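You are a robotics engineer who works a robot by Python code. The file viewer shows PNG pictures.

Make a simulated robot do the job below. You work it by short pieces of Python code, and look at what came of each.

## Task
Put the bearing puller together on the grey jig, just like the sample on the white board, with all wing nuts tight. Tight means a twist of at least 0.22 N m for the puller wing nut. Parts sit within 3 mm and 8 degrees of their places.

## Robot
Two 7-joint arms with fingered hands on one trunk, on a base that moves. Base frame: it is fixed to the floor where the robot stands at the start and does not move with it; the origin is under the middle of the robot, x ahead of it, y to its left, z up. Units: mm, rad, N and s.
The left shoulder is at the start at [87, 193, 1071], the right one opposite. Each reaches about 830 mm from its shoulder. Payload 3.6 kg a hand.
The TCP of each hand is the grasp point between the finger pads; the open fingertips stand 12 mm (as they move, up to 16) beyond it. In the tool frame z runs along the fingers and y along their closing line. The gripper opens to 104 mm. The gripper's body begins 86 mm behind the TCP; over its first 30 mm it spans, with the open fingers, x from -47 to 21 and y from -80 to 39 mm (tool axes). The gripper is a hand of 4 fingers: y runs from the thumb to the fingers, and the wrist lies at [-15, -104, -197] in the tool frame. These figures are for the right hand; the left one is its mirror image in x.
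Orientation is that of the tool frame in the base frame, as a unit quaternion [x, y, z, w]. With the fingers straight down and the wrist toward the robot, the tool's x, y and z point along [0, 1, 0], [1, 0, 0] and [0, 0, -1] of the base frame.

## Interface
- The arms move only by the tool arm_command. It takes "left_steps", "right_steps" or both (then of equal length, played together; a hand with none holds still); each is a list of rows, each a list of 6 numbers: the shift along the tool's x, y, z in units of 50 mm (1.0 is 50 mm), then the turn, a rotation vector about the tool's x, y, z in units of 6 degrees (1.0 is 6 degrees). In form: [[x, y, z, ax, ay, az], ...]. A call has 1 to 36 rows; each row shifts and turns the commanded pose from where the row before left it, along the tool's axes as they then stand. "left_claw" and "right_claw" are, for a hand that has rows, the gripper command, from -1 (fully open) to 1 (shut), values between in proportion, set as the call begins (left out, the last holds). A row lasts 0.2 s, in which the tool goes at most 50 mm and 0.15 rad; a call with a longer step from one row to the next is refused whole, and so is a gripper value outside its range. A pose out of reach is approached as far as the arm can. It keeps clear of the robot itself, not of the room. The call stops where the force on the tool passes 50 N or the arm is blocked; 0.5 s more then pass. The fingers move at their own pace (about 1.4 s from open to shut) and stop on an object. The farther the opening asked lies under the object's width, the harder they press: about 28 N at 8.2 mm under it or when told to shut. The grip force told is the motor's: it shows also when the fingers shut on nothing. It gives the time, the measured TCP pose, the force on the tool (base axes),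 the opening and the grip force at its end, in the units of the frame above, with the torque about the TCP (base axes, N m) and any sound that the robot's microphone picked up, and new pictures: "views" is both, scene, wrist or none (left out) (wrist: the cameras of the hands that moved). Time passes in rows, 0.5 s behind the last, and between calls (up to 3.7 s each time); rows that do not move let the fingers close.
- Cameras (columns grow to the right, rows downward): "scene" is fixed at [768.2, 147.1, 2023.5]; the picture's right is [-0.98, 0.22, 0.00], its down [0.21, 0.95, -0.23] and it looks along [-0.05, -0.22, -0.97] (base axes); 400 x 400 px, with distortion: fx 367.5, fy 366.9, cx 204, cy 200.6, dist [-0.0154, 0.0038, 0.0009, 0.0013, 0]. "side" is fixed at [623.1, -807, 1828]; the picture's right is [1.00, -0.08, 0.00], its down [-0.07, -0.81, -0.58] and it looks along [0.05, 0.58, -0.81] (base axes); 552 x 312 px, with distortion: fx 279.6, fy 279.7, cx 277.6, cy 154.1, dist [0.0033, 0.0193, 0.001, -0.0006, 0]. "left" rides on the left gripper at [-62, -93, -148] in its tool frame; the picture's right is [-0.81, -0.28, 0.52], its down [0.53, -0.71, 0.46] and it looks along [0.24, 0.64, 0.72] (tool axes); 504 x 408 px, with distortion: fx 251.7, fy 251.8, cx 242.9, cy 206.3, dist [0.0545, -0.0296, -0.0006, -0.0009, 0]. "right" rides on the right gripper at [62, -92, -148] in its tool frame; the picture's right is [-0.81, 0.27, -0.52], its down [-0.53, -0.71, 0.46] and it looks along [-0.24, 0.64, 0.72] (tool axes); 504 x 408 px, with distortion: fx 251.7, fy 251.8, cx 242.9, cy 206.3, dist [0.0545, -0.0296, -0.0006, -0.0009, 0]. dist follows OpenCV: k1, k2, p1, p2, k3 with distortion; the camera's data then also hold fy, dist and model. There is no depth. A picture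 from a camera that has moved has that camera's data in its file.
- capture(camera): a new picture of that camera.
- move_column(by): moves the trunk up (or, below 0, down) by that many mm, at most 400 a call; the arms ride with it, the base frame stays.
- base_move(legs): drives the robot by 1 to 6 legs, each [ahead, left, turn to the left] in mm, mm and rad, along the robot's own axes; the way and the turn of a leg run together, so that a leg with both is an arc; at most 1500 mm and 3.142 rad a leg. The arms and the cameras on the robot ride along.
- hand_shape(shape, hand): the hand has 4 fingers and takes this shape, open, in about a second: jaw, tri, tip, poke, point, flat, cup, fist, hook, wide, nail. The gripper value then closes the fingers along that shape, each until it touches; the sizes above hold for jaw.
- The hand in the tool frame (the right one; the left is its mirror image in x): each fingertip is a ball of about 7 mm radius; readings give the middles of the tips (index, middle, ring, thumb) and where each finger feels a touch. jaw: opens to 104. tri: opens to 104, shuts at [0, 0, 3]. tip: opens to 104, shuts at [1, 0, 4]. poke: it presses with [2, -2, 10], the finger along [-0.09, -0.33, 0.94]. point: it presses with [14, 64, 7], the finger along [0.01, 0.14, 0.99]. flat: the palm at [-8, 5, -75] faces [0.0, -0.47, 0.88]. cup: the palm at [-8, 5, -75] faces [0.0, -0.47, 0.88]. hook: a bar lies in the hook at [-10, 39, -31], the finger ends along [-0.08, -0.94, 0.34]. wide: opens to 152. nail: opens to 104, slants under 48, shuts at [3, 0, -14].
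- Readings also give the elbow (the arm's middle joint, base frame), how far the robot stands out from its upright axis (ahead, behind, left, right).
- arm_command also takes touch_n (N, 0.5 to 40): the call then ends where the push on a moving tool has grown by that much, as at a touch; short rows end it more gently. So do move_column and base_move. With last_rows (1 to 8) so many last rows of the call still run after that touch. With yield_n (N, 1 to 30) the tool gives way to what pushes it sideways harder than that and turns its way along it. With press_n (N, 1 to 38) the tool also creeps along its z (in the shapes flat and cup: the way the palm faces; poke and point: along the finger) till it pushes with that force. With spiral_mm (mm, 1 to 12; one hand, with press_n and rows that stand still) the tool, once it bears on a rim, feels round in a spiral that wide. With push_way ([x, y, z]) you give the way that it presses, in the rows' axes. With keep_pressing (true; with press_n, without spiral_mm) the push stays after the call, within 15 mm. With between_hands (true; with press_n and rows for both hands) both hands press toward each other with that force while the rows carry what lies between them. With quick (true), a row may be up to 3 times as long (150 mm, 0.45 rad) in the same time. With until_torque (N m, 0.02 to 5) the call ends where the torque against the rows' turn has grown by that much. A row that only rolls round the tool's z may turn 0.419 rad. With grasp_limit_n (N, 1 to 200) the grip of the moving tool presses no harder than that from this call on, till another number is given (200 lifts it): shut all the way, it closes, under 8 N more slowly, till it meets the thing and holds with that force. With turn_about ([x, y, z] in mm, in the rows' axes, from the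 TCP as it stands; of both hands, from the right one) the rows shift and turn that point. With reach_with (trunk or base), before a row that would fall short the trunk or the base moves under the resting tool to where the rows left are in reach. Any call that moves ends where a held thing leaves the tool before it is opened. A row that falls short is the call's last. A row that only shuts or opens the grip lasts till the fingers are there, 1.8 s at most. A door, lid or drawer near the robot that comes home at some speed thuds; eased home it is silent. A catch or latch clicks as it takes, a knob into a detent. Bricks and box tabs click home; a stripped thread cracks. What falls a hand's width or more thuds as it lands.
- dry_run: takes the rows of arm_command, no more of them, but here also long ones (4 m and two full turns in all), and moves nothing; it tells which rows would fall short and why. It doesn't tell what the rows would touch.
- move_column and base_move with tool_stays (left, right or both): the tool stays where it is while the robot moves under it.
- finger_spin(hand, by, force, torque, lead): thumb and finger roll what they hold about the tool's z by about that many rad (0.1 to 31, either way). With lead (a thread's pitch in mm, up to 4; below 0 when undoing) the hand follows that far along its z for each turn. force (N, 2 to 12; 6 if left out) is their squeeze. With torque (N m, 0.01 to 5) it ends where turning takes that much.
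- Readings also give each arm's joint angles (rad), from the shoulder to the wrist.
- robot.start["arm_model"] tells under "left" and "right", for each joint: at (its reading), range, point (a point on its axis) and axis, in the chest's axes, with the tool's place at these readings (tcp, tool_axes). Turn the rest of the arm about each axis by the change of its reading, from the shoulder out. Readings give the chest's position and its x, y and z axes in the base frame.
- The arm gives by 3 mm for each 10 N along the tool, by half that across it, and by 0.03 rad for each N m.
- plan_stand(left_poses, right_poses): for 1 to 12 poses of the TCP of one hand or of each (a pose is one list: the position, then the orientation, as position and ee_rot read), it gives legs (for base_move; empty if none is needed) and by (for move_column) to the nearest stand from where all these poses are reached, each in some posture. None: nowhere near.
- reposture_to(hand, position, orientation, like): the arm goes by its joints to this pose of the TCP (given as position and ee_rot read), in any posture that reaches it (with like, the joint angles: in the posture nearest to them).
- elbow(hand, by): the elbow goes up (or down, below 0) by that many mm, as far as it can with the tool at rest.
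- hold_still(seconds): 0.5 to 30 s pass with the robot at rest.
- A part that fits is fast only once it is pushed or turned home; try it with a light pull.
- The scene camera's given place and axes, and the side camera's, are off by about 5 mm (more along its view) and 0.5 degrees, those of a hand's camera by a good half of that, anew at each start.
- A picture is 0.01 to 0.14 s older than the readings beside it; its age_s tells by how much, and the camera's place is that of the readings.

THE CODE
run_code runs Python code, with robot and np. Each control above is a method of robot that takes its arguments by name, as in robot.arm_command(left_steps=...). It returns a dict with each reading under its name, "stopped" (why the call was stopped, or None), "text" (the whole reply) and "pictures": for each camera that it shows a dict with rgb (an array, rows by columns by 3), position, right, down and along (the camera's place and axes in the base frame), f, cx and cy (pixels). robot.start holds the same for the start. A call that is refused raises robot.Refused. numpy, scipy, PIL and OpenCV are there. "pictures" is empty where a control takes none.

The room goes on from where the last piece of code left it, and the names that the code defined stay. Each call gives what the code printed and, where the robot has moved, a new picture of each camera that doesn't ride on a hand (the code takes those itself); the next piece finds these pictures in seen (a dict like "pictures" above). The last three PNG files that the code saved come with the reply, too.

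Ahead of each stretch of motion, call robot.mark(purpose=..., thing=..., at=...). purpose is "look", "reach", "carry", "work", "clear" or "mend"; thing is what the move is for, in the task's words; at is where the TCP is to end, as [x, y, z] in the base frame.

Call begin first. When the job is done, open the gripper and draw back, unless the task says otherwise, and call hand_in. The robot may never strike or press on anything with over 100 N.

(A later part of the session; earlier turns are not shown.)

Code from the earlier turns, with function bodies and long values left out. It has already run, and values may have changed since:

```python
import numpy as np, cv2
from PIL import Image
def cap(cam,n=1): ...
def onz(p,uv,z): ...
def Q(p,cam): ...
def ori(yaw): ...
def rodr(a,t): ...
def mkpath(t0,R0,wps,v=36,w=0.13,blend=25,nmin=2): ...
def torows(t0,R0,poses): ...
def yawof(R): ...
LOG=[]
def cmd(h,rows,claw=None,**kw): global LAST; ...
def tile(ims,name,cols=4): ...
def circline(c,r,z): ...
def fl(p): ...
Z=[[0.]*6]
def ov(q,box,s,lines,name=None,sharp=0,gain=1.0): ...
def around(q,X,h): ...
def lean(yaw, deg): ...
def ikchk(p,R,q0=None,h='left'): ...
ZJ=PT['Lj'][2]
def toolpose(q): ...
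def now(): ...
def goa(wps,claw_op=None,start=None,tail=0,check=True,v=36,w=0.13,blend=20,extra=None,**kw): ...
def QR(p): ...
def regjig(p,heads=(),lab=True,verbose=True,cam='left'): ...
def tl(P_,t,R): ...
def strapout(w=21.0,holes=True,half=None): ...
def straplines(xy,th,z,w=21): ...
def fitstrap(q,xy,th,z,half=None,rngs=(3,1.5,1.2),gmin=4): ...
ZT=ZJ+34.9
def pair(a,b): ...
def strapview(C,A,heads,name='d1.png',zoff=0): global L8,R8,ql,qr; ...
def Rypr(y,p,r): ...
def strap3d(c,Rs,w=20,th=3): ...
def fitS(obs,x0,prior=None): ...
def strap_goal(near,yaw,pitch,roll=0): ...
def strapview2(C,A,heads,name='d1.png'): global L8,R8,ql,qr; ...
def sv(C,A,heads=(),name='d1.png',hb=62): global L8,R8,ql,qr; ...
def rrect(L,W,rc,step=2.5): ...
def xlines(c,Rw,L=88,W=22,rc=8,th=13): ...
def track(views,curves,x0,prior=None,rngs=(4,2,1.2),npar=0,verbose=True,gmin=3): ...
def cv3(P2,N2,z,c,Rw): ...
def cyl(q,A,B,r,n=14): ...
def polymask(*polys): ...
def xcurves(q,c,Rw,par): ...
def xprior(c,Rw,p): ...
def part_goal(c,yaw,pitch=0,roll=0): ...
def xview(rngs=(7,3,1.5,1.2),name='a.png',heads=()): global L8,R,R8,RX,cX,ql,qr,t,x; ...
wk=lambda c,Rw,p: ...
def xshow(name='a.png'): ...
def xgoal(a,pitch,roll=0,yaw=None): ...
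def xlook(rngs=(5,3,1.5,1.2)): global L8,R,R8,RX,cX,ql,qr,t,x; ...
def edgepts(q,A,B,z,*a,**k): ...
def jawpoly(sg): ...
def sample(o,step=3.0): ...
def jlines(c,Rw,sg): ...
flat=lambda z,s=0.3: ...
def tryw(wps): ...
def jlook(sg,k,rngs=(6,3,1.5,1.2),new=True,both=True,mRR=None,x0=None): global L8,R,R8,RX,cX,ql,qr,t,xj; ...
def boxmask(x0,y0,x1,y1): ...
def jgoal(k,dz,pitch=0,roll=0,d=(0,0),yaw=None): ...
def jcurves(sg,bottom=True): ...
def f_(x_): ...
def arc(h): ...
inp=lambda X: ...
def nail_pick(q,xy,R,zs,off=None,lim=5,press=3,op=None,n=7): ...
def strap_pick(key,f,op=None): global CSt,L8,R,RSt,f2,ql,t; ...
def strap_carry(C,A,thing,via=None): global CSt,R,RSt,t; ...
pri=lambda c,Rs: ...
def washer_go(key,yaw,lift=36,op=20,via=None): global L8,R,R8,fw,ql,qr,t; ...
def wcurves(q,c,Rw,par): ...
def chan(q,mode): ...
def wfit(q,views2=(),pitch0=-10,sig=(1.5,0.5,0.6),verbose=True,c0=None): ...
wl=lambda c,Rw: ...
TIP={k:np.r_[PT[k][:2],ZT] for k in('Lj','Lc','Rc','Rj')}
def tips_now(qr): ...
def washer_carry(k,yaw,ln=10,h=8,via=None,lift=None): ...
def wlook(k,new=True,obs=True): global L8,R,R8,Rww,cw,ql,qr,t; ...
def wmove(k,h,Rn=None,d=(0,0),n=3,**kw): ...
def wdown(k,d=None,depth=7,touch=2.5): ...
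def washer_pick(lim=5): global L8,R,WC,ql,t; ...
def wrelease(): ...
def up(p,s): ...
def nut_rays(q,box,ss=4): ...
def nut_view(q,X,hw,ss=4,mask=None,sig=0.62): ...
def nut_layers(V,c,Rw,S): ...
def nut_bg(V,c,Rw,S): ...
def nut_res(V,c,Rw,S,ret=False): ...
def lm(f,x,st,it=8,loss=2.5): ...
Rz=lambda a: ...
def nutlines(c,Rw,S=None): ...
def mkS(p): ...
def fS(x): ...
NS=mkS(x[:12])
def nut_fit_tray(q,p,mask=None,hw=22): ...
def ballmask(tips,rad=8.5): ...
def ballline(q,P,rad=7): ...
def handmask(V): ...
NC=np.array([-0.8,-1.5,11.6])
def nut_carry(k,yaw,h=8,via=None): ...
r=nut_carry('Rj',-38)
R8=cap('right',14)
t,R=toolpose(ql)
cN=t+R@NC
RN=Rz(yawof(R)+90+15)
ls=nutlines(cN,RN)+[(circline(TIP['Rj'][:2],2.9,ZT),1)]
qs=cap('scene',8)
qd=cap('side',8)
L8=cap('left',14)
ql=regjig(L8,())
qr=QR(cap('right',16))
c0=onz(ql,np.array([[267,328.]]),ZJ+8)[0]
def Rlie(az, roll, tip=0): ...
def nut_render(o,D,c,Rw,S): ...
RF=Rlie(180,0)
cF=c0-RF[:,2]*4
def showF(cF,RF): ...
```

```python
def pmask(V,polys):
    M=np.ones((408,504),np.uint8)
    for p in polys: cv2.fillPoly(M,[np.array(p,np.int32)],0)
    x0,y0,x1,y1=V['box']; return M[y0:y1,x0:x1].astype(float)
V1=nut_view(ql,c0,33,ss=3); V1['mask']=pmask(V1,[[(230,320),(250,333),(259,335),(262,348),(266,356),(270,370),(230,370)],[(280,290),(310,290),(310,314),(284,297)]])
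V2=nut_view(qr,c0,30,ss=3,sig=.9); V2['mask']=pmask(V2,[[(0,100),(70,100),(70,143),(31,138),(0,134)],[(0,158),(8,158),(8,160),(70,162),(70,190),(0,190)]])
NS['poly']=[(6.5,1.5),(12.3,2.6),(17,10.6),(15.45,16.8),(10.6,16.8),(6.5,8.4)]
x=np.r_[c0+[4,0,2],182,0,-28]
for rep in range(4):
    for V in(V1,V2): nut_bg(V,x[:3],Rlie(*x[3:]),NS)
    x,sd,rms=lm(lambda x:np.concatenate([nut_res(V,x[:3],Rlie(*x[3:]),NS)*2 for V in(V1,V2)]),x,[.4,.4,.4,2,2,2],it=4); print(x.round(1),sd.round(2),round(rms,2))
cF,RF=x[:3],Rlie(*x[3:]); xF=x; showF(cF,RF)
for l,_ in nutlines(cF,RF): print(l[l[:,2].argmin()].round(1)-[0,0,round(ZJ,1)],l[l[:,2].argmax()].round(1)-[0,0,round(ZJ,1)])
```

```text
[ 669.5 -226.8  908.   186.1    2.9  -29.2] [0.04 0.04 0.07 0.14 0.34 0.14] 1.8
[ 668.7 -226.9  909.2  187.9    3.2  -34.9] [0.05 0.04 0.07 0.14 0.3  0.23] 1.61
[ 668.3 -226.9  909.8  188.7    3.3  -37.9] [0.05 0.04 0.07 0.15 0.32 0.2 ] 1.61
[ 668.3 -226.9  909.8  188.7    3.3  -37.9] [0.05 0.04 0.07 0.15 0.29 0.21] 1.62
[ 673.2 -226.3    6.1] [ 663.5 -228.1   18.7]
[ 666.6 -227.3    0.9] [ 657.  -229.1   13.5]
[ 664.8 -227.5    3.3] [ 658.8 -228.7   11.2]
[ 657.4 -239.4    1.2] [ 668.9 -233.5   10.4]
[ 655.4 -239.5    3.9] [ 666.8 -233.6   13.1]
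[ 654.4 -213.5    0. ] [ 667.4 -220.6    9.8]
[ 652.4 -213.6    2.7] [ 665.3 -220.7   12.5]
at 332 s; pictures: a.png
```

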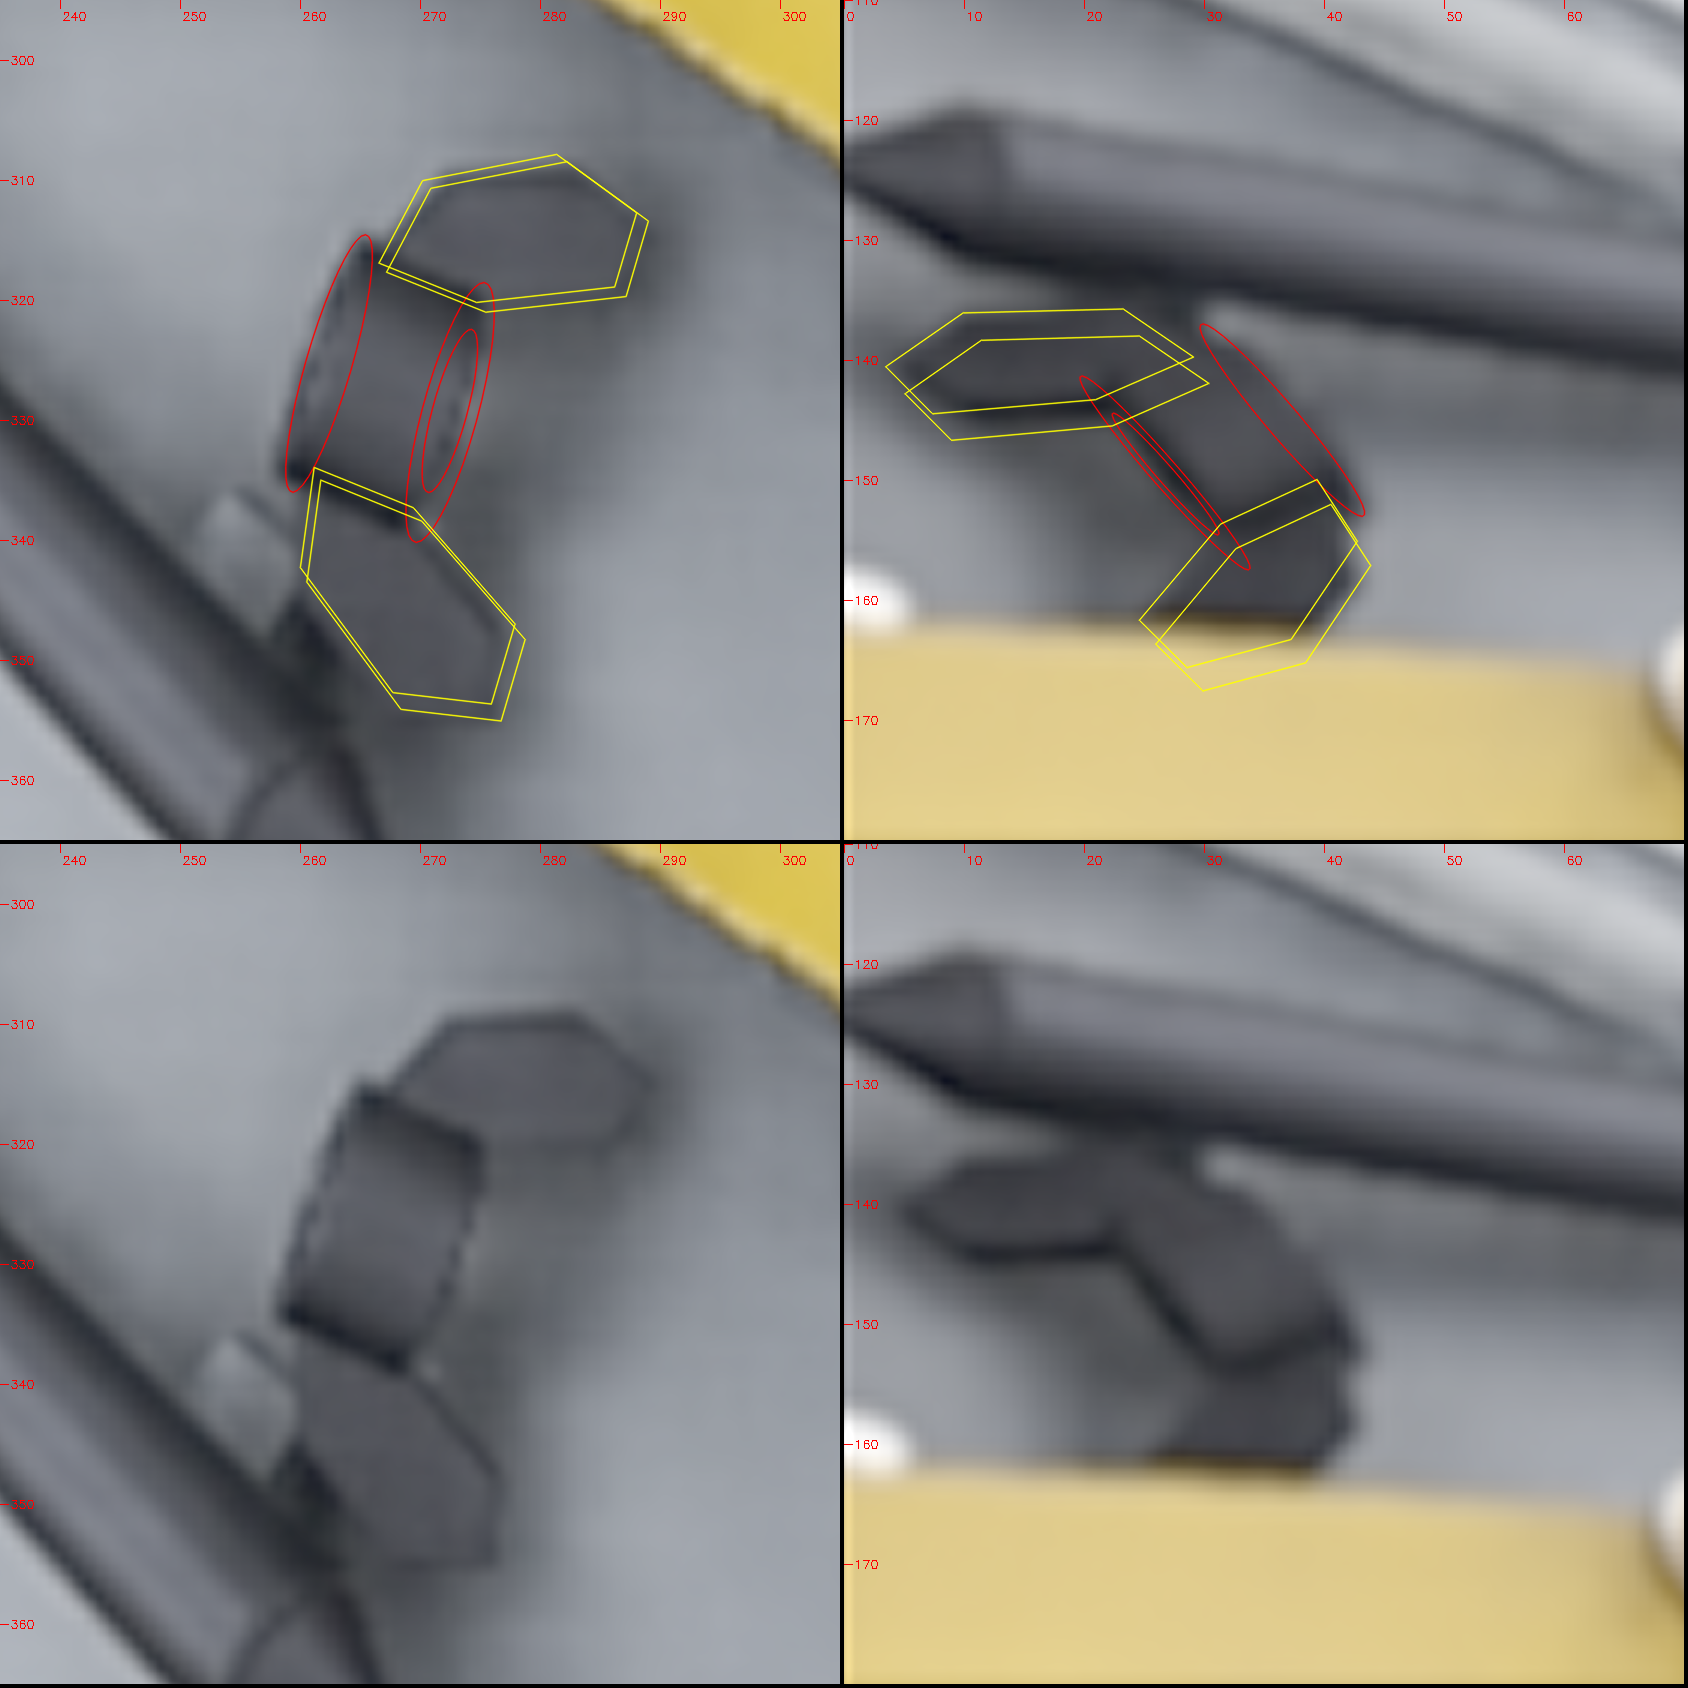

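```python
for i,r_ in enumerate(LOG):
    tc=r_.get('left_touch')
    if tc and r_.get('left_shape') in('nail','tip') and tc[0] is not None and tc[3] is not None:
        f=r_['left_fingertips']; print(i,r_['left_shape'],r_['left_opening'],r_['left_finger_force'],'I',f[0],(np.array(tc[0])-f[0]).round(1),'T',f[3],(np.array(tc[3])-f[3]).round(1))
t,R=now()
for yaw,pit in((8,0),(8,8),(0,8),(-171,0)):
    Rg=ori(yaw)@rodr([1,0,0],np.radians(pit)); p=np.array([665,-227,911.]); print(yaw,pit,Rg[:,2].round(2)); ikchk(p,Rg)
    tryw([(p+[0,0,45],ori((yaw-38)/2)),(p+[0,0,30],Rg),(p,Rg)])
print([ (j['range']) for j in robot.start['arm_model']['left']['joints']] if 'joints' in robot.start['arm_model']['left'] else robot.start['arm_model']['left'])
```

```text
[ 0.6 -4.4 -0.2] T [0.2, -8.8, 3.0] [-0.4  4.1 -0.2]
5 tip 1.4 15.0 I [-2.3, 8.0, 4.4] [ 1.6 -4.3  0.1] T [0.1, -7.7, 3.6] [ 0.5  4.4 -0.5]
10 nail 3.5 4.9 I [-3.8, 5.3, -13.7] [ 1.6 -1.9  3.6] T [-2.6, -10.4, -15.9] [0.7 3.5 5.1]
11 nail 2.9 2.8 I [-3.9, 7.2, -14.7] [ 1.1 -6.6  5.8] T [-2.6, -10.4, -15.9] [1.  4.5 6.6]
12 nail 2.3 2.8 I [-4.2, 6.3, -14.3] [ 2.4 -5.5  5.9] T [-3.2, -12.3, -15.1] [1.3 6.2 6. ]
13 nail 2.3 2.8 I [-4.2, 6.3, -14.3] [ 1.2 -5.3  5.3] T [-3.2, -12.3, -15.1] [1.3 6.1 4.6]
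14 nail 1.6 3.2 I [-5.0, 5.5, -13.4] [ 1.2 -4.6  4.4] T [-3.2, -12.3, -15.1] [1.5 6.1 5.8]
19 nail 4.3 5.8 I [-3.8, 6.6, -13.9] [ 1.5 -5.2  2.5] T [-3.2, -10.7, -16.2] [0.6 4.5 2.1]
20 nail 2.6 6.1 I [-4.0, 5.6, -13.1] [ 0.7 -3.7  3. ] T [-3.2, -10.7, -16.2] [0.2 4.  4.8]
21 nail 2.6 5.5 I [-4.4, 6.1, -14.4] [ 1.6 -4.1  4. ] T [-3.2, -10.7, -16.2] [0.5 4.8 5.6]
22 nail 2.5 6.0 I [-4.1, 5.7, -12.9] [ 1.7 -4.   2.6] T [-3.2, -10.7, -16.2] [0.  4.7 6.8]
26 nail 2.5 5.9 I [-3.6, 6.3, -14.2] [-0.6 -5.1  1. ] T [-2.3, -12.2, -15.1] [-2.   5.5  2.1]
27 nail 2.4 6.1 I [-3.6, 6.3, -14.2] [-2.1 -5.6  1.6] T [-2.3, -12.2, -15.1] [-2.3  5.9  2.6]
28 nail 2.5 6.2 I [-3.6, 6.3, -14.2] [-1.9 -5.5  0.6] T [-2.3, -11.6, -16.4] [-1.4  4.9  3.8]
33 nail 3.5 5.8 I [-3.8, 5.6, -14.1] [-0.6 -4.8 -0.4] T [-2.5, -11.8, -16.0] [-0.8  5.3  2.8]
34 nail 3.3 6.1 I [-3.8, 5.6, -14.1] [-0.1 -3.8  1.5] T [-2.5, -11.8, -16.0] [-0.9  6.1  3.4]
35 nail 3.3 5.3 I [-3.8, 5.6, -14.1] [ 0.3 -3.4  3.7] T [-2.6, -11.1, -16.0] [-0.2  5.4  4.7]
36 nail 3.1 5.9 I [-5.1, 6.0, -13.7] [ 1.1 -5.3  5.2] T [-2.6, -11.1, -16.0] [-1.7  5.6  5. ]
37 nail 3.0 3.1 I [-4.3, 5.6, -13.0] [-0.2 -5.4  4.9] T [-1.0, -11.6, -16.0] [-2.4  5.8  4.9]
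38 nail 2.6 2.8 I [-4.3, 5.6, -13.0] [ 0.7 -4.8  3.8] T [-2.8, -11.9, -15.6] [-0.8  5.7  4.8]
39 nail 1.7 3.7 I [-4.6, 6.2, -12.8] [ 0.4 -4.6  2.3] T [-2.8, -11.9, -15.6] [-1.4  5.5  6.3]
40 nail 1.8 3.5 I [-4.6, 6.2, -12.8] [-0.9 -5.   4.7] T [-2.8, -11.9, -15.6] [-1.1  5.7  4.4]
41 nail 2.0 2.8 I [-4.3, 4.6, -14.1] [-1.  -3.3  4.4] T [-2.2, -12.3, -15.0] [-2.3  6.3  2.6]
42 nail 1.9 3.1 I [-4.3, 4.6, -14.1] [-1.5 -4.7  4.1] T [-3.3, -12.3, -14.6] [-1.5  4.9  4. ]
45 nail 4.2 4.9 I [-4.5, 6.8, -13.4] [ 0.7 -4.4 -1. ] T [-2.5, -12.3, -14.7] [-3.8  5.   4.7]
46 nail 3.4 2.8 I [-3.6, 6.2, -12.6] [-1.8 -3.3 -1.2] T [-1.6, -10.5, -15.1] [-2.3  4.9  3.6]
50 nail 14.5 7.9 I [-2.9, 13.6, -12.7] [ 2.7 -4.4  5.7] T [-2.5, -17.0, -15.3] [1.9 5.8 7.5]
51 nail 13.1 8.0 I [-3.3, 13.9, -13.2] [ 3.8 -6.6  5.1] T [-2.7, -17.2, -13.9] [3.5 4.8 7.2]
56 nail 15.2 4.7 I [-2.6, 14.1, -13.1] [ 1.6 -5.3  4.4] T [-2.6, -17.1, -14.7] [2.3 6.3 6.6]
57 nail 14.5 4.5 I [-2.6, 14.1, -13.1] [ 4.  -4.6  4.5] T [-2.6, -17.1, -14.7] [4.  5.6 7.4]
58 nail 14.1 5.1 I [-2.6, 14.1, -13.1] [ 4.  -4.9  5.6] T [-2.6, -17.1, -14.7] [3.9 6.5 8. ]
59 nail 14.1 4.8 I [-2.6, 14.1, -13.1] [ 3.5 -5.   4.7] T [-2.6, -17.1, -14.7] [4.  6.  7.3]
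60 nail 13.7 4.9 I [-2.6, 14.1, -13.1] [ 4.5 -4.9  6.7] T [-2.6, -17.1, -14.7] [3.9 5.9 8. ]
61 nail 13.7 4.6 I [-2.6, 14.1, -13.1] [ 4.5 -4.9  6. ] T [-2.6, -17.1, -14.7] [4.  5.6 7.2]
66 nail 15.8 5.0 I [-2.8, 15.2, -14.0] [ 1.8 -4.8  4.5] T [-1.5, -16.1, -15.4] [1.2 5.1 6.4]
67 nail 14.3 5.2 I [-2.7, 13.8, -12.7] [ 5.  -4.6  5.2] T [-1.5, -16.1, -15.4] [3.9 4.8 8.1]
68 nail 14.2 4.7 I [-2.7, 13.8, -12.7] [ 4.5 -4.3  4.4] T [-1.5, -16.1, -15.4] [3.9 5.3 8.5]
69 nail 13.9 4.7 I [-2.7, 13.8, -12.7] [ 4.8 -4.4  5.1] T [-1.5, -16.1, -15.4] [3.7 5.1 8.6]
108 nail 16.5 5.0 I [-3.0, 15.0, -14.1] [ 2.  -3.6  5.2] T [-4.0, -16.2, -14.9] [2.8 6.5 5.2]
109 nail 15.5 5.2 I [-3.0, 15.0, -14.1] [ 3.7 -5.6  6.4] T [-4.0, -16.2, -14.9] [4.7 6.1 7.1]
110 nail 15.5 5.1 I [-3.0, 15.0, -14.1] [ 4.4 -5.2  6. ] T [-4.0, -16.2, -14.9] [5.2 6.  7. ]
111 nail 14.8 5.0 I [-3.3, 13.4, -14.1] [ 4.3 -4.7  6.3] T [-2.2, -15.8, -14.9] [5.1 4.4 8. ]
115 nail 26.4 0.1 I [-1.9, 19.9, -14.0] [-4.4 -3.9  7.2] T [-2.4, -21.4, -15.3] [1.  0.1 8.3]
116 nail 16.9 4.8 I [-2.5, 14.9, -13.6] [ 1.  -4.   4.2] T [-2.5, -16.0, -15.2] [2.7 5.3 6. ]
117 nail 14.3 4.7 I [-3.6, 14.1, -13.2] [ 5.3 -4.7  5.6] T [-2.5, -16.0, -15.2] [3.4 6.6 9. ]
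118 nail 14.3 4.8 I [-3.6, 14.1, -13.2] [ 4.3 -4.2  5.3] T [-2.5, -16.0, -15.2] [2.8 6.  7.9]
119 nail 14.3 4.8 I [-3.6, 14.1, -13.2] [ 5.  -4.   4.9] T [-2.5, -16.0, -15.2] [3.8 6.5 8.6]
124 nail 9.6 4.8 I [-4.0, 10.9, -14.2] [ 1.2 -3.7  7.3] T [-2.6, -13.6, -15.2] [2.  4.6 7.8]
125 nail 8.3 3.1 I [-2.4, 11.0, -13.5] [ 1.3 -4.6  6.5] T [-2.6, -13.6, -15.2] [1.6 4.9 7.6]
126 nail 8.7 2.8 I [-4.7, 10.6, -13.2] [ 3.1 -4.6  5.3] T [-3.4, -13.7, -13.3] [2.  5.  6.3]
127 nail 8.7 3.4 I [-4.7, 10.6, -13.2] [ 2.4 -3.9  6.4] T [-3.4, -13.7, -13.3] [0.6 4.7 6.1]
128 nail 8.8 3.0 I [-4.0, 10.3, -14.5] [ 2.4 -5.   7.7] T [-3.4, -13.7, -13.3] [1.3 4.2 6.1]
133 nail 11.1 4.3 I [-4.2, 12.5, -13.8] [ 2.8 -3.6  5.2] T [-2.8, -14.7, -14.5] [4.5 5.9 6.8]
134 nail 9.2 5.2 I [-3.2, 11.1, -12.4] [ 3.9 -5.1  4.7] T [-2.8, -14.7, -14.5] [4.1 6.9 6.7]
135 nail 9.6 4.7 I [-3.3, 11.6, -14.4] [ 4.  -5.6  6.5] T [-1.7, -13.5, -14.9] [3.6 5.  8.1]
140 nail 12.1 4.6 I [-3.4, 12.9, -14.2] [ 1.1 -3.8  5.9] T [-2.7, -13.8, -15.9] [1.8 3.  8.3]
141 nail 8.9 5.5 I [-4.5, 11.3, -13.3] [ 3.6 -5.2  6.1] T [-3.4, -14.0, -15.3] [1.2 5.5 7.4]
142 nail 8.9 4.6 I [-4.5, 11.3, -13.3] [ 3.3 -5.1  6. ] T [-3.4, -14.0, -15.3] [1.5 4.9 7.2]
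143 nail 8.9 5.2 I [-4.5, 11.3, -13.3] [ 3.2 -5.8  6.3] T [-3.4, -14.0, -15.3] [1.8 5.1 7.3]
147 nail 22.4 0.0 I [-3.5, 18.1, -13.9] [-2.8 -4.5  7. ] T [-1.7, -19.6, -14.8] [0.1 0.6 6.9]
148 nail 11.4 4.7 I [-3.3, 12.0, -13.7] [ 0.7 -3.7  5.5] T [-1.3, -13.6, -15.0] [-0.9  4.4  6.3]
149 nail 8.8 2.8 I [-2.1, 9.0, -14.2] [ 1.2 -3.5  6. ] T [-2.2, -14.9, -14.2] [0.3 5.2 7. ]
150 nail 8.9 2.9 I [-3.9, 11.3, -13.6] [ 2.8 -5.9  5.1] T [-2.3, -14.3, -15.6] [1.3 5.3 8.2]
154 tip 13.9 5.9 I [-1.2, 10.6, 4.0] [ 1.  -4.8  0.4] T [-0.9, -15.1, 3.2] [-0.5  6.3  1.4]
8 0 [ 0.  0. -1.]
ik 0.0002 [ 1.77  0.43 -1.68  2.1   0.82 -1.96  2.3 ] elbow [ 716.   15. 1136.] wrist [ 559. -227. 1108.] cam [ 582. -301. 1059.]
5 every row is in reach | left fingertips at the last pose, as now bent (base frame): [[671.0, -226.0, 907.0], [660.0, -219.0, 958.0], [655.0, -202.0, 966.0], [657.0, -227.0, 908.0]]
8 8 [-0.14 -0.02 -0.99]
ik 0.0 [ 1.65  0.49 -1.49  2.07  0.84 -1.95  2.16] elbow [ 712.   38. 1109.] wrist [ 588. -223. 1121.] cam [ 604. -298. 1071.]
5 every row is in reach | left fingertips at the last pose, as now bent (base frame): [[671.0, -227.0, 906.0], [667.0, -218.0, 958.0], [663.0, -201.0, 966.0], [657.0, -227.0, 909.0]]
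0 8 [-0.14  0.   -0.99]
ik 0.0003 [ 1.53  0.51 -1.36  2.11  0.72 -1.96  1.94] elbow [ 703.   51. 1081.] wrist [ 589. -212. 1121.] cam [ 594. -289. 1071.]
5 every row is in reach | left fingertips at the last pose, as now bent (base frame): [[671.0, -227.0, 906.0], [668.0, -218.0, 958.0], [666.0, -201.0, 966.0], [657.0, -226.0, 909.0]]
-171 0 [ 0.  0. -1.]
ik 0.0 [ 1.48  0.51 -1.09  1.52  1.75 -1.7  -1.47] elbow [ 700.   53. 1075.] wrist [ 771. -225. 1108.] cam [ 746. -151. 1059.]
9 every row is in reach | left fingertips at the last pose, as now bent (base frame): [[659.0, -226.0, 907.0], [671.0, -233.0, 958.0], [676.0, -250.0, 966.0], [673.0, -225.0, 908.0]]
{'at': [2.27783, 0.70913, -0.83985, 1.86803, 1.26152, -2.0101, 0.94021], 'range': [[-1.15192, 2.96706], [-0.40143, 2.56563], [-2.56563, 2.56563], [0.03491, 2.51327], [-2.86234, 2.86234], [-2.00713, 2.00713], [-3.00197, 3.00197]], 'point': [[20.0, 124.6, 0.0], [20.0, 192.6, 0.0], [74.0, 253.6, 46.1], [198.1, 379.3, 177.8], [192.4, 325.2, 257.7], [147.1, 182.1, 383.5], [199.2, 182.1, 365.8]], 'axis': [[0.0, -1.0, 0.0], [-0.6496, 0.0, 0.7603], [-0.5771, -0.6511, -0.493], [0.8141, -0.5066, -0.2838], [0.2311, 0.731, -0.642], [-0.2596, -0.5896, -0.7648], [-0.9469, 0.0, 0.3215]], 'slides': [False, False, False, False, False, False, False], 'tcp': [344.5, 167.1, 279.2], 'tool_axes': [[0.0, 1.0, 0.0], [0.8266, 0.0, 0.5628], [0.5628, 0.0, -0.8266]]}
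at 332 s; pictures: scene, side
```

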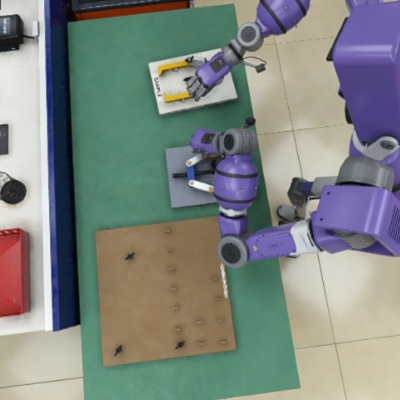

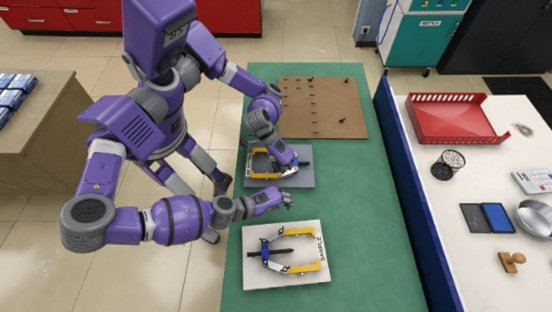

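```python
def orient(yaw,ln=0,pit=0): return lean(yaw,ln)@rodr([1,0,0],np.radians(pit))
t,R=toolpose(ql); Rg=orient(6,8,2); G=np.array([665.0,-228.2,ZJ+10.0]); PM=np.array([-0.8,-1.0,3.8])
pg=G-Rg@PM; robot.mark(purpose='mend',thing='wing nut',at=fl(pg))
r=goa([(np.r_[pg[:2]+[3,-8],953],orient(-8,5,1)),(pg+[0,0,21],Rg)],28,start=(t,R),v=20,w=0.14,blend=10,tail=1); print(r['left_fingertips'],r['left_joint angles'])
L8=cap('left',8); ql=regjig(L8,()); qr=QR(cap('right',12)); t,R=toolpose(ql); print(t,pg,(R@PM+t-G).round(1))
tips=t+np.array(r['left_fingertips'])@R.T; ls=nutlines(cF,RF)
tile([ov(ql,around(ql,G,45),10,ls+[(ballline(ql,tips[i]),1) for i in(0,3)],gain=1.6,sharp=.4),ov(qr,(0,80,100,180),9,ls+[(ballline(qr,tips[i]),1) for i in(0,3)],gain=1.6,sharp=.6)],'a.png',2)
```

```text
left t 334.5 [ 667.5 -225.5  932.4] yaw 5.6 tilt [-1.61 -8.25] F [0.1, -0.3, -0.8] T [0.01, 0.03, -0.01] open 24.1 grip 0.1 | left joints allow a turn about the tool's z of: [1.745, -0.698]
[[0.0, 21.6, 3.9], [9.0, -4.6, -47.8], [25.3, -7.4, -55.0], [0.4, -21.8, 3.8]] [1.539, 0.538, -1.389, 2.222, 0.62, -2.009, 2.128]
reg ['far24', 'left16', 'right38'] [-0.78  0.28  0.02] [-0.04 -0.    0.  ] rms 0.31
[ 667.30584054 -225.97428152  932.8754753 ] [ 665.98825938 -226.77298845  911.05644049] [ 1.3  0.8 21.8]
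at 334 s; pictures: scene, side, a.png
```

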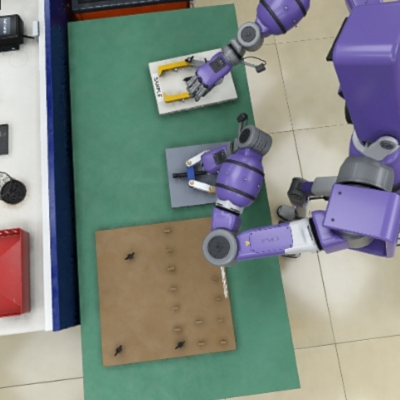

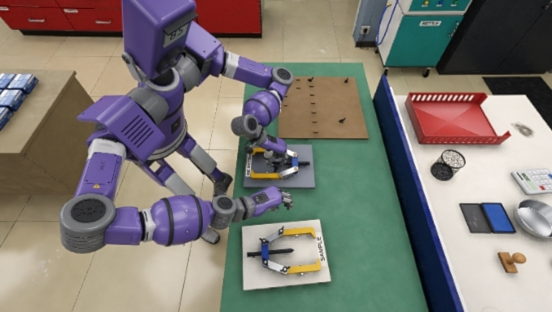

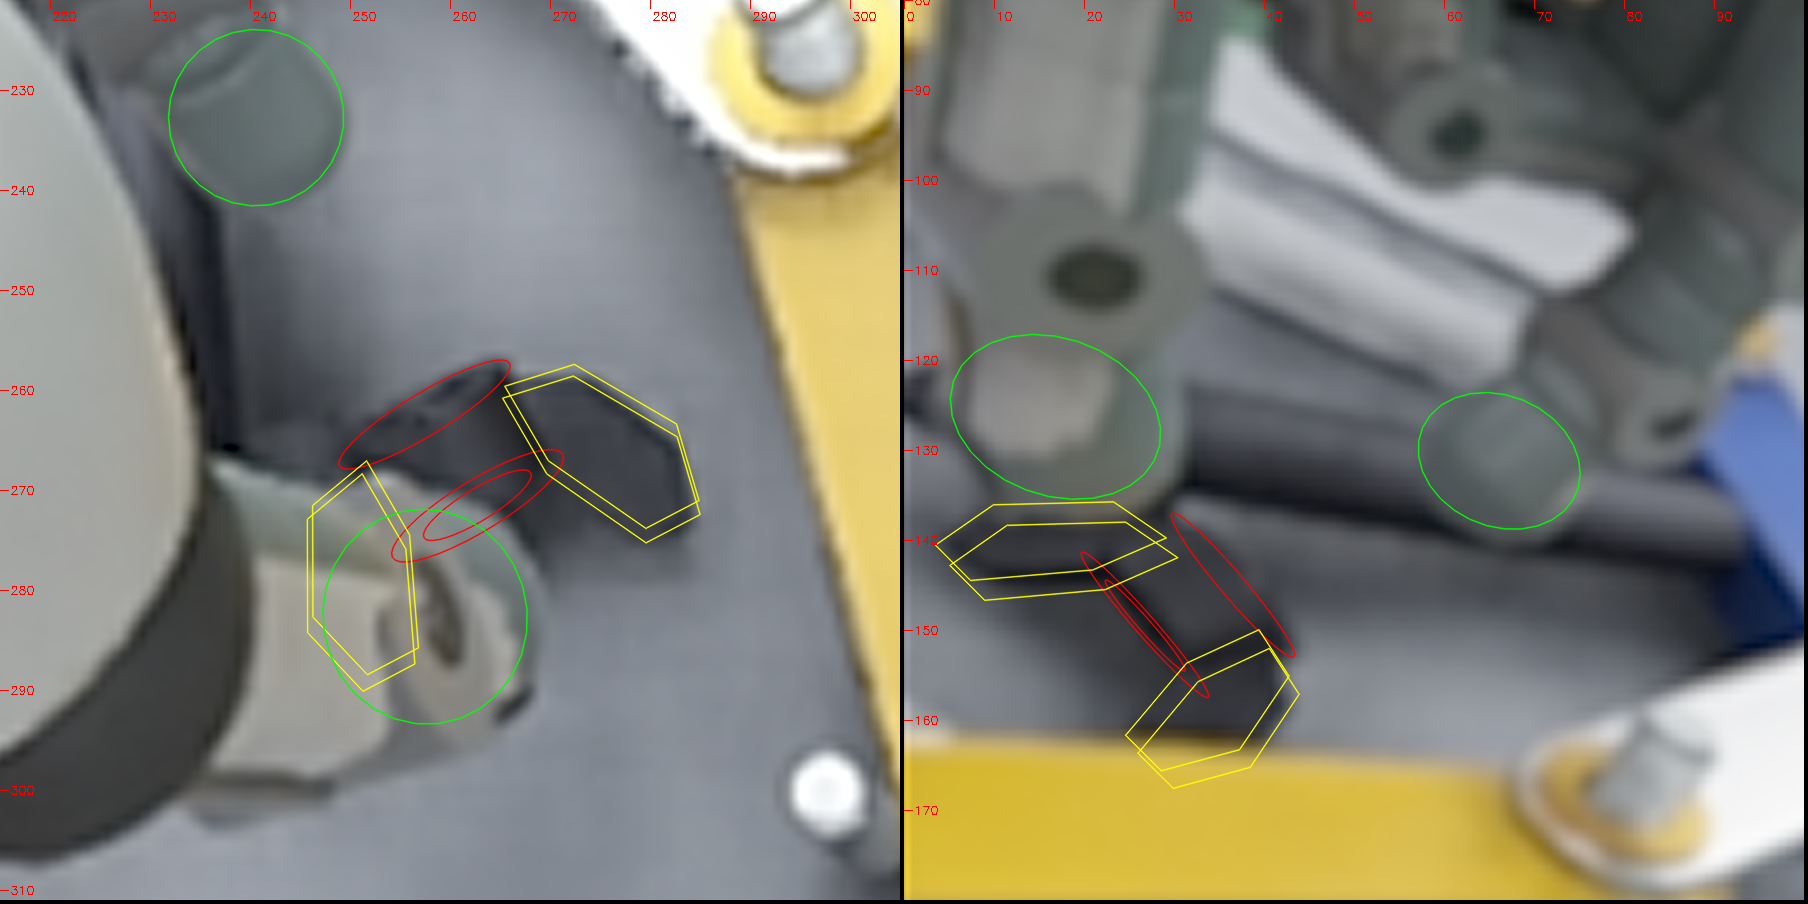

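```python
d=G-(R@PM+t)+[0,-0.4,0]
fr=[.1,.28,.46,.64,.8,.92,1]
r=cmd('left',torows(t,R,[(t+np.r_[d[:2]*min(1,f*3),d[2]*f],R) for f in fr]),touch_n=2.5); print(r['left_fingertips'],r.get('left_touch'))
L8=cap('left',8); ql=regjig(L8,()); qr=QR(cap('right',12)); t,R=toolpose(ql); print(t,(R@PM+t-G).round(1))
tips=t+np.array(r['left_fingertips'])@R.T; ls=nutlines(cF,RF); print((tips-[0,0,ZJ]).round(1))
tile([ov(ql,around(ql,G,45),10,ls+[(ballline(ql,tips[i]),1) for i in(0,3)],gain=1.6,sharp=.4),ov(qr,(0,90,100,190),9,ls+[(ballline(qr,tips[i]),1) for i in(0,3)],gain=1.6,sharp=.6)],'a.png',2)
```

```text
left t 336.7 [ 666.  -227.1  909.7] yaw 5.5 tilt [-1.54 -8.17] F [0.1, 0.0, 0.4] T [0.0, 0.0, 0.02] open 27.5 grip 0.1 | left joints allow a turn about the tool's z of: [1.745, -0.698] / stopped in row 7 (left hand): the force on the tool changed by as much as was asked; the commanded pose now lies on the row's line, as far along as the tool got
[[0.4, 20.5, 3.1], [9.0, -4.6, -47.8], [25.3, -7.4, -55.0], [0.4, -21.8, 3.8]] None
reg ['far23', 'left10', 'right38'] [-0.02  0.36  0.8 ] [ 0. -0.  0.] rms 0.26
[ 664.63944096 -228.032785    911.55277304] [-1.4 -1.3  0.5]
[[ 684.9 -226.1   10.2]
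 [ 660.4 -212.7   60.3]
 [ 656.1 -195.9   65.2]
 [ 642.8 -230.3   11.2]]
at 337 s; pictures: scene, side, a.png
```

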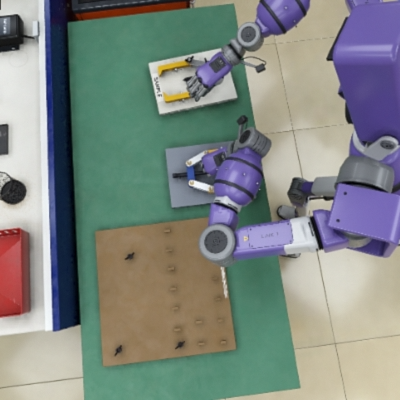

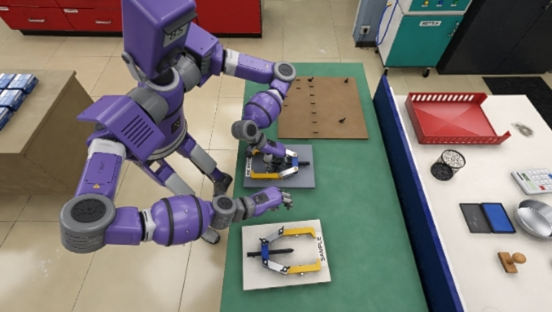

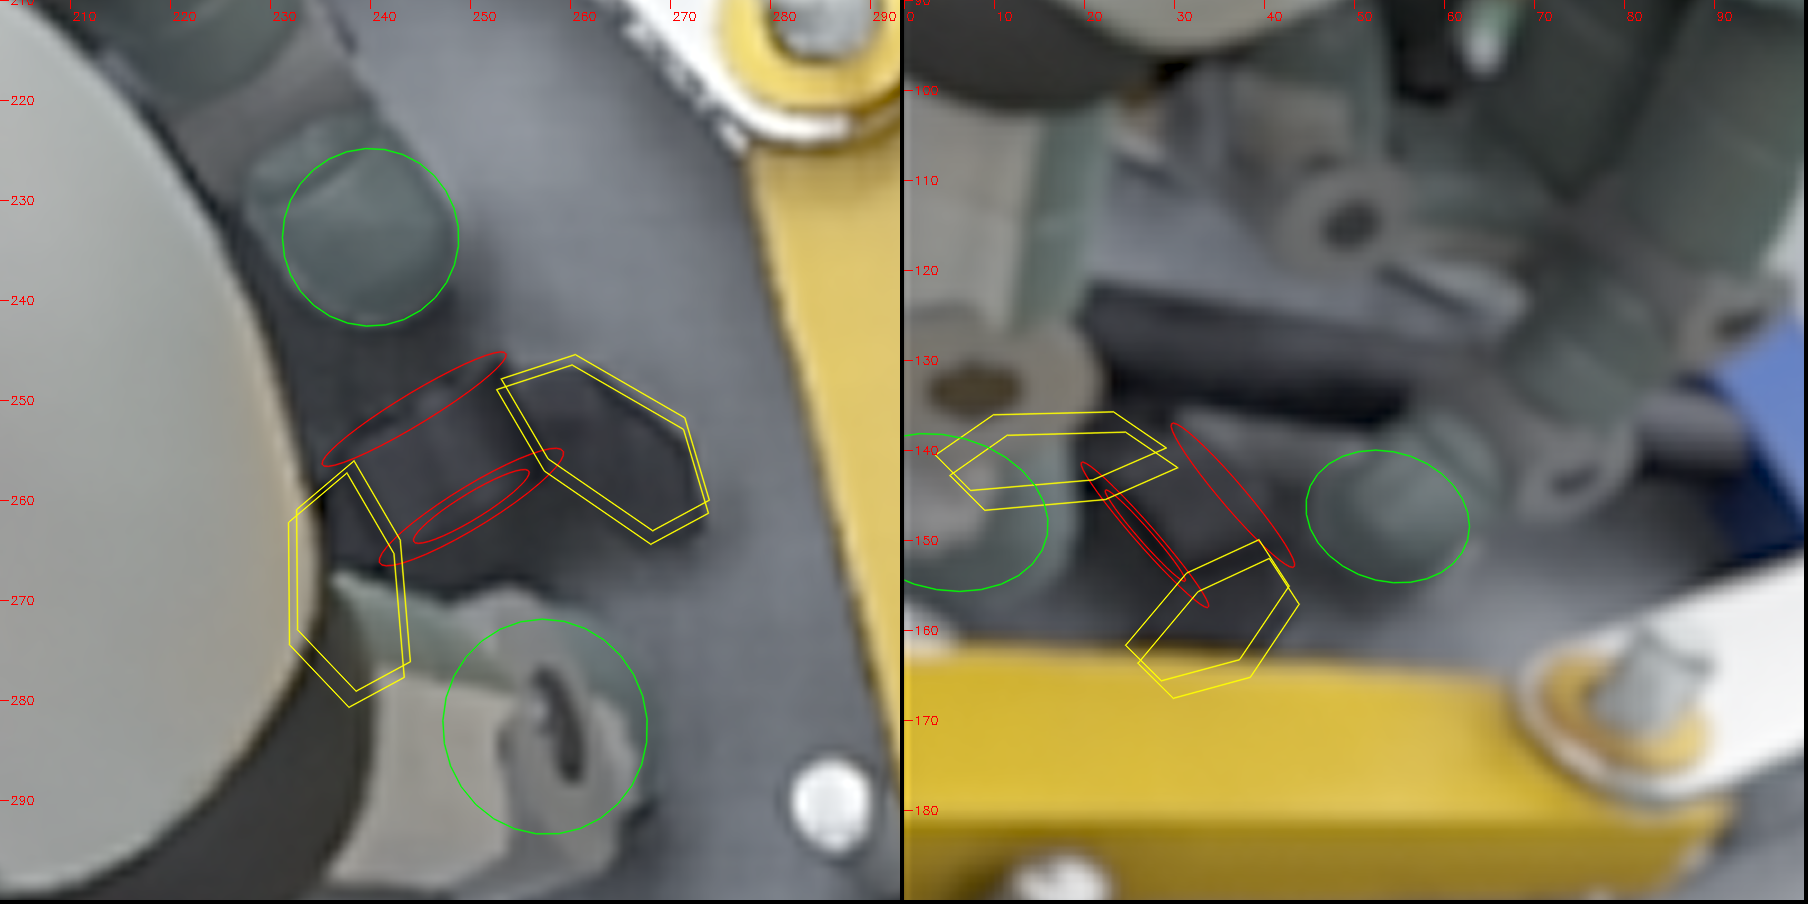

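```python
r=cmd('left',[[0.4/50,2.0/50,0.8/50,0,0,0]]+Z*5,claw=1,grasp_limit_n=7); print(r['left_fingertips'],r.get('left_touch'),r.get('left_mean force'))
L8=cap('left',8); ql=regjig(L8,()); qr=QR(cap('right',12)); t,R=toolpose(ql); print(t)
tips=t+np.array(r['left_fingertips'])@R.T; print((tips-[0,0,ZJ]).round(1))
RH=Rlie(yawof(R)+180,0,0); cH=(tips[0]+tips[3])/2-RH[:,2]*4.2; ls=nutlines(cH,RH)
tile([ov(ql,around(ql,G,35),11,ls,gain=2,sharp=.4),ov(qr,(0,110,70,180),11,ls,gain=2,sharp=.6),ov(ql,around(ql,G,35),11,[],gain=2,sharp=.4),ov(qr,(0,110,70,180),11,[],gain=2,sharp=.6)],'a.png',2)
```

```text
left t 338.4 [ 666.1 -227.8  909.8] yaw 5.5 tilt [-1.54 -8.17] F [-0.3, -0.1, 1.5] T [0.0, 0.01, -0.01] open 2.7 grip 7.0 | left joints allow a turn about the tool's z of: [1.745, -0.698]
[[-1.6, 7.6, 3.9], [9.7, -3.2, -50.9], [25.3, -7.0, -59.4], [0.4, -6.9, 1.9]] [[-1.5, 5.0, 3.0], None, None, [-1.5, -2.5, 0.1]] [0.69, 0.04, 2.34]
reg ['far23', 'left9', 'right38'] [ 0.03  1.3  -0.39] [-0.08  0.05  0.04] rms 0.3
[ 666.46530403 -228.164747    910.27518395]
[[ 674.1 -229.6    8.9]
 [ 663.6 -211.6   62. ]
 [ 658.5 -195.4   68.4]
 [ 659.5 -228.7   11.2]]
at 338 s; pictures: scene, side, a.png
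```

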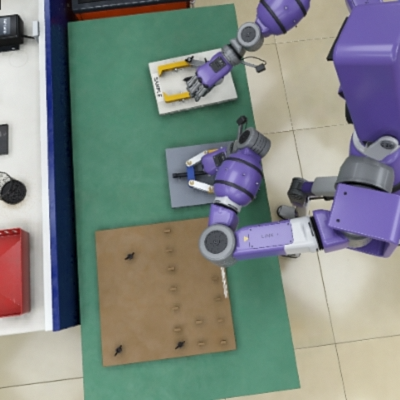

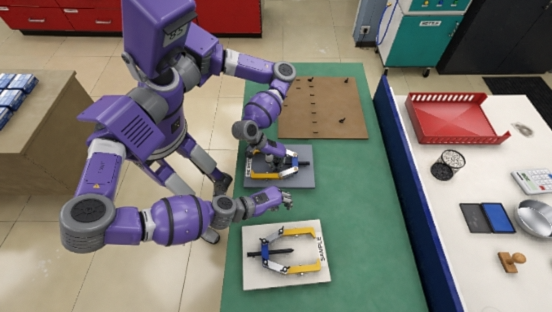

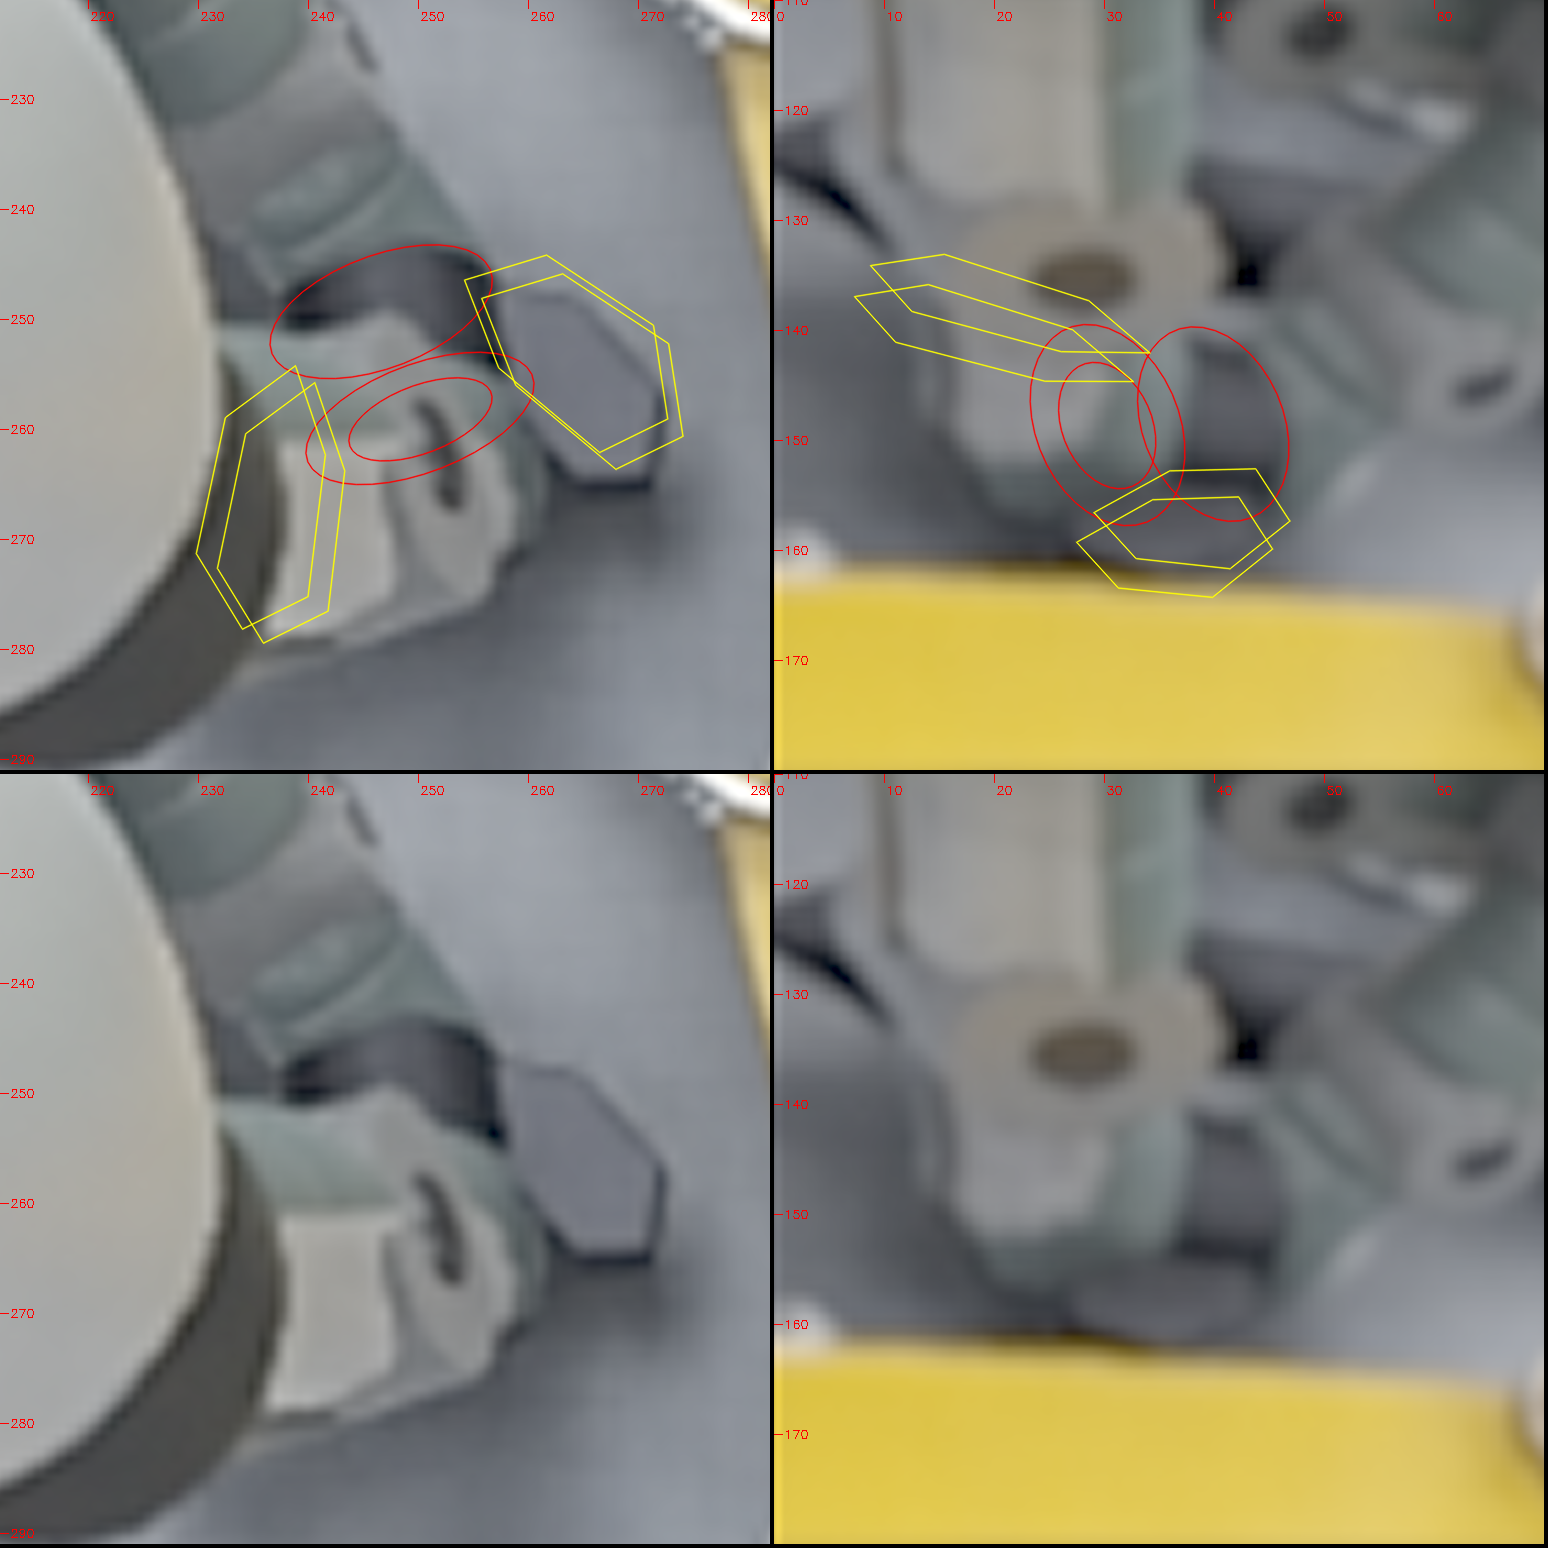

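```python
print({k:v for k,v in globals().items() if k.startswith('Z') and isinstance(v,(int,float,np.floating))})
ZM_=globals().get('ZM',885.3)
Rg=orient(-55,8,2); HM=np.array([-1.2,0.5,3.0]); GM=np.array([890,-215,ZM_+8+7]); pg=GM-Rg@HM
robot.mark(purpose='mend',thing='wing nut',at=fl(pg-[0,0,7]))
pre=[(t+[0,-1.5,3],R),(t+[0,-4,10],R),(t+[0,-4,20],R)]
poses=pre+mkpath(pre[-1][0],R,[(t+[0,-4,52],R),(np.array([840,-218,962.]),orient(-45,8,2)),(pg+[0,0,30],Rg),(pg,Rg)],v=38,w=0.14,blend=20)
rows=torows(t,R,poses); x_=robot.dry_run(left_steps=rows); assert 'every row' in x_['text'],x_['text']
r=cmd('left',rows); print(r['left_fingertips'],r.get('left_touch'))
L8=cap('left',8); ql=Q(L8,'left'); qr=QR(cap('right',12)); t,R=toolpose(ql); print(t)
RH=Rlie(yawof(R)+180,0,0); cH=t+R@HM-RH[:,2]*4.2; ls=nutlines(cH,RH)
tile([ov(ql,around(ql,cH,35),11,ls,gain=2,sharp=.4),ov(qr,around(qr,cH,35),11,ls,gain=1.5,sharp=.6)],'a.png',2)
```

```text
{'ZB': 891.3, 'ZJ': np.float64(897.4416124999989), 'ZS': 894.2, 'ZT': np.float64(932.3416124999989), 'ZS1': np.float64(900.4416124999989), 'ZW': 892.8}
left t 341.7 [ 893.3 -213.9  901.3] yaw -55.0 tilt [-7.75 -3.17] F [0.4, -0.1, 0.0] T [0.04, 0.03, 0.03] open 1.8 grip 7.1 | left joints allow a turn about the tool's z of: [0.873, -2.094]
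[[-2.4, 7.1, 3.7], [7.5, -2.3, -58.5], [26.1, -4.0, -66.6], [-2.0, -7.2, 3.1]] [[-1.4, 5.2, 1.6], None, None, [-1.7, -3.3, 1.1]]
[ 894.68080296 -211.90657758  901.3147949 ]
at 342 s; pictures: scene, side, a.png
```

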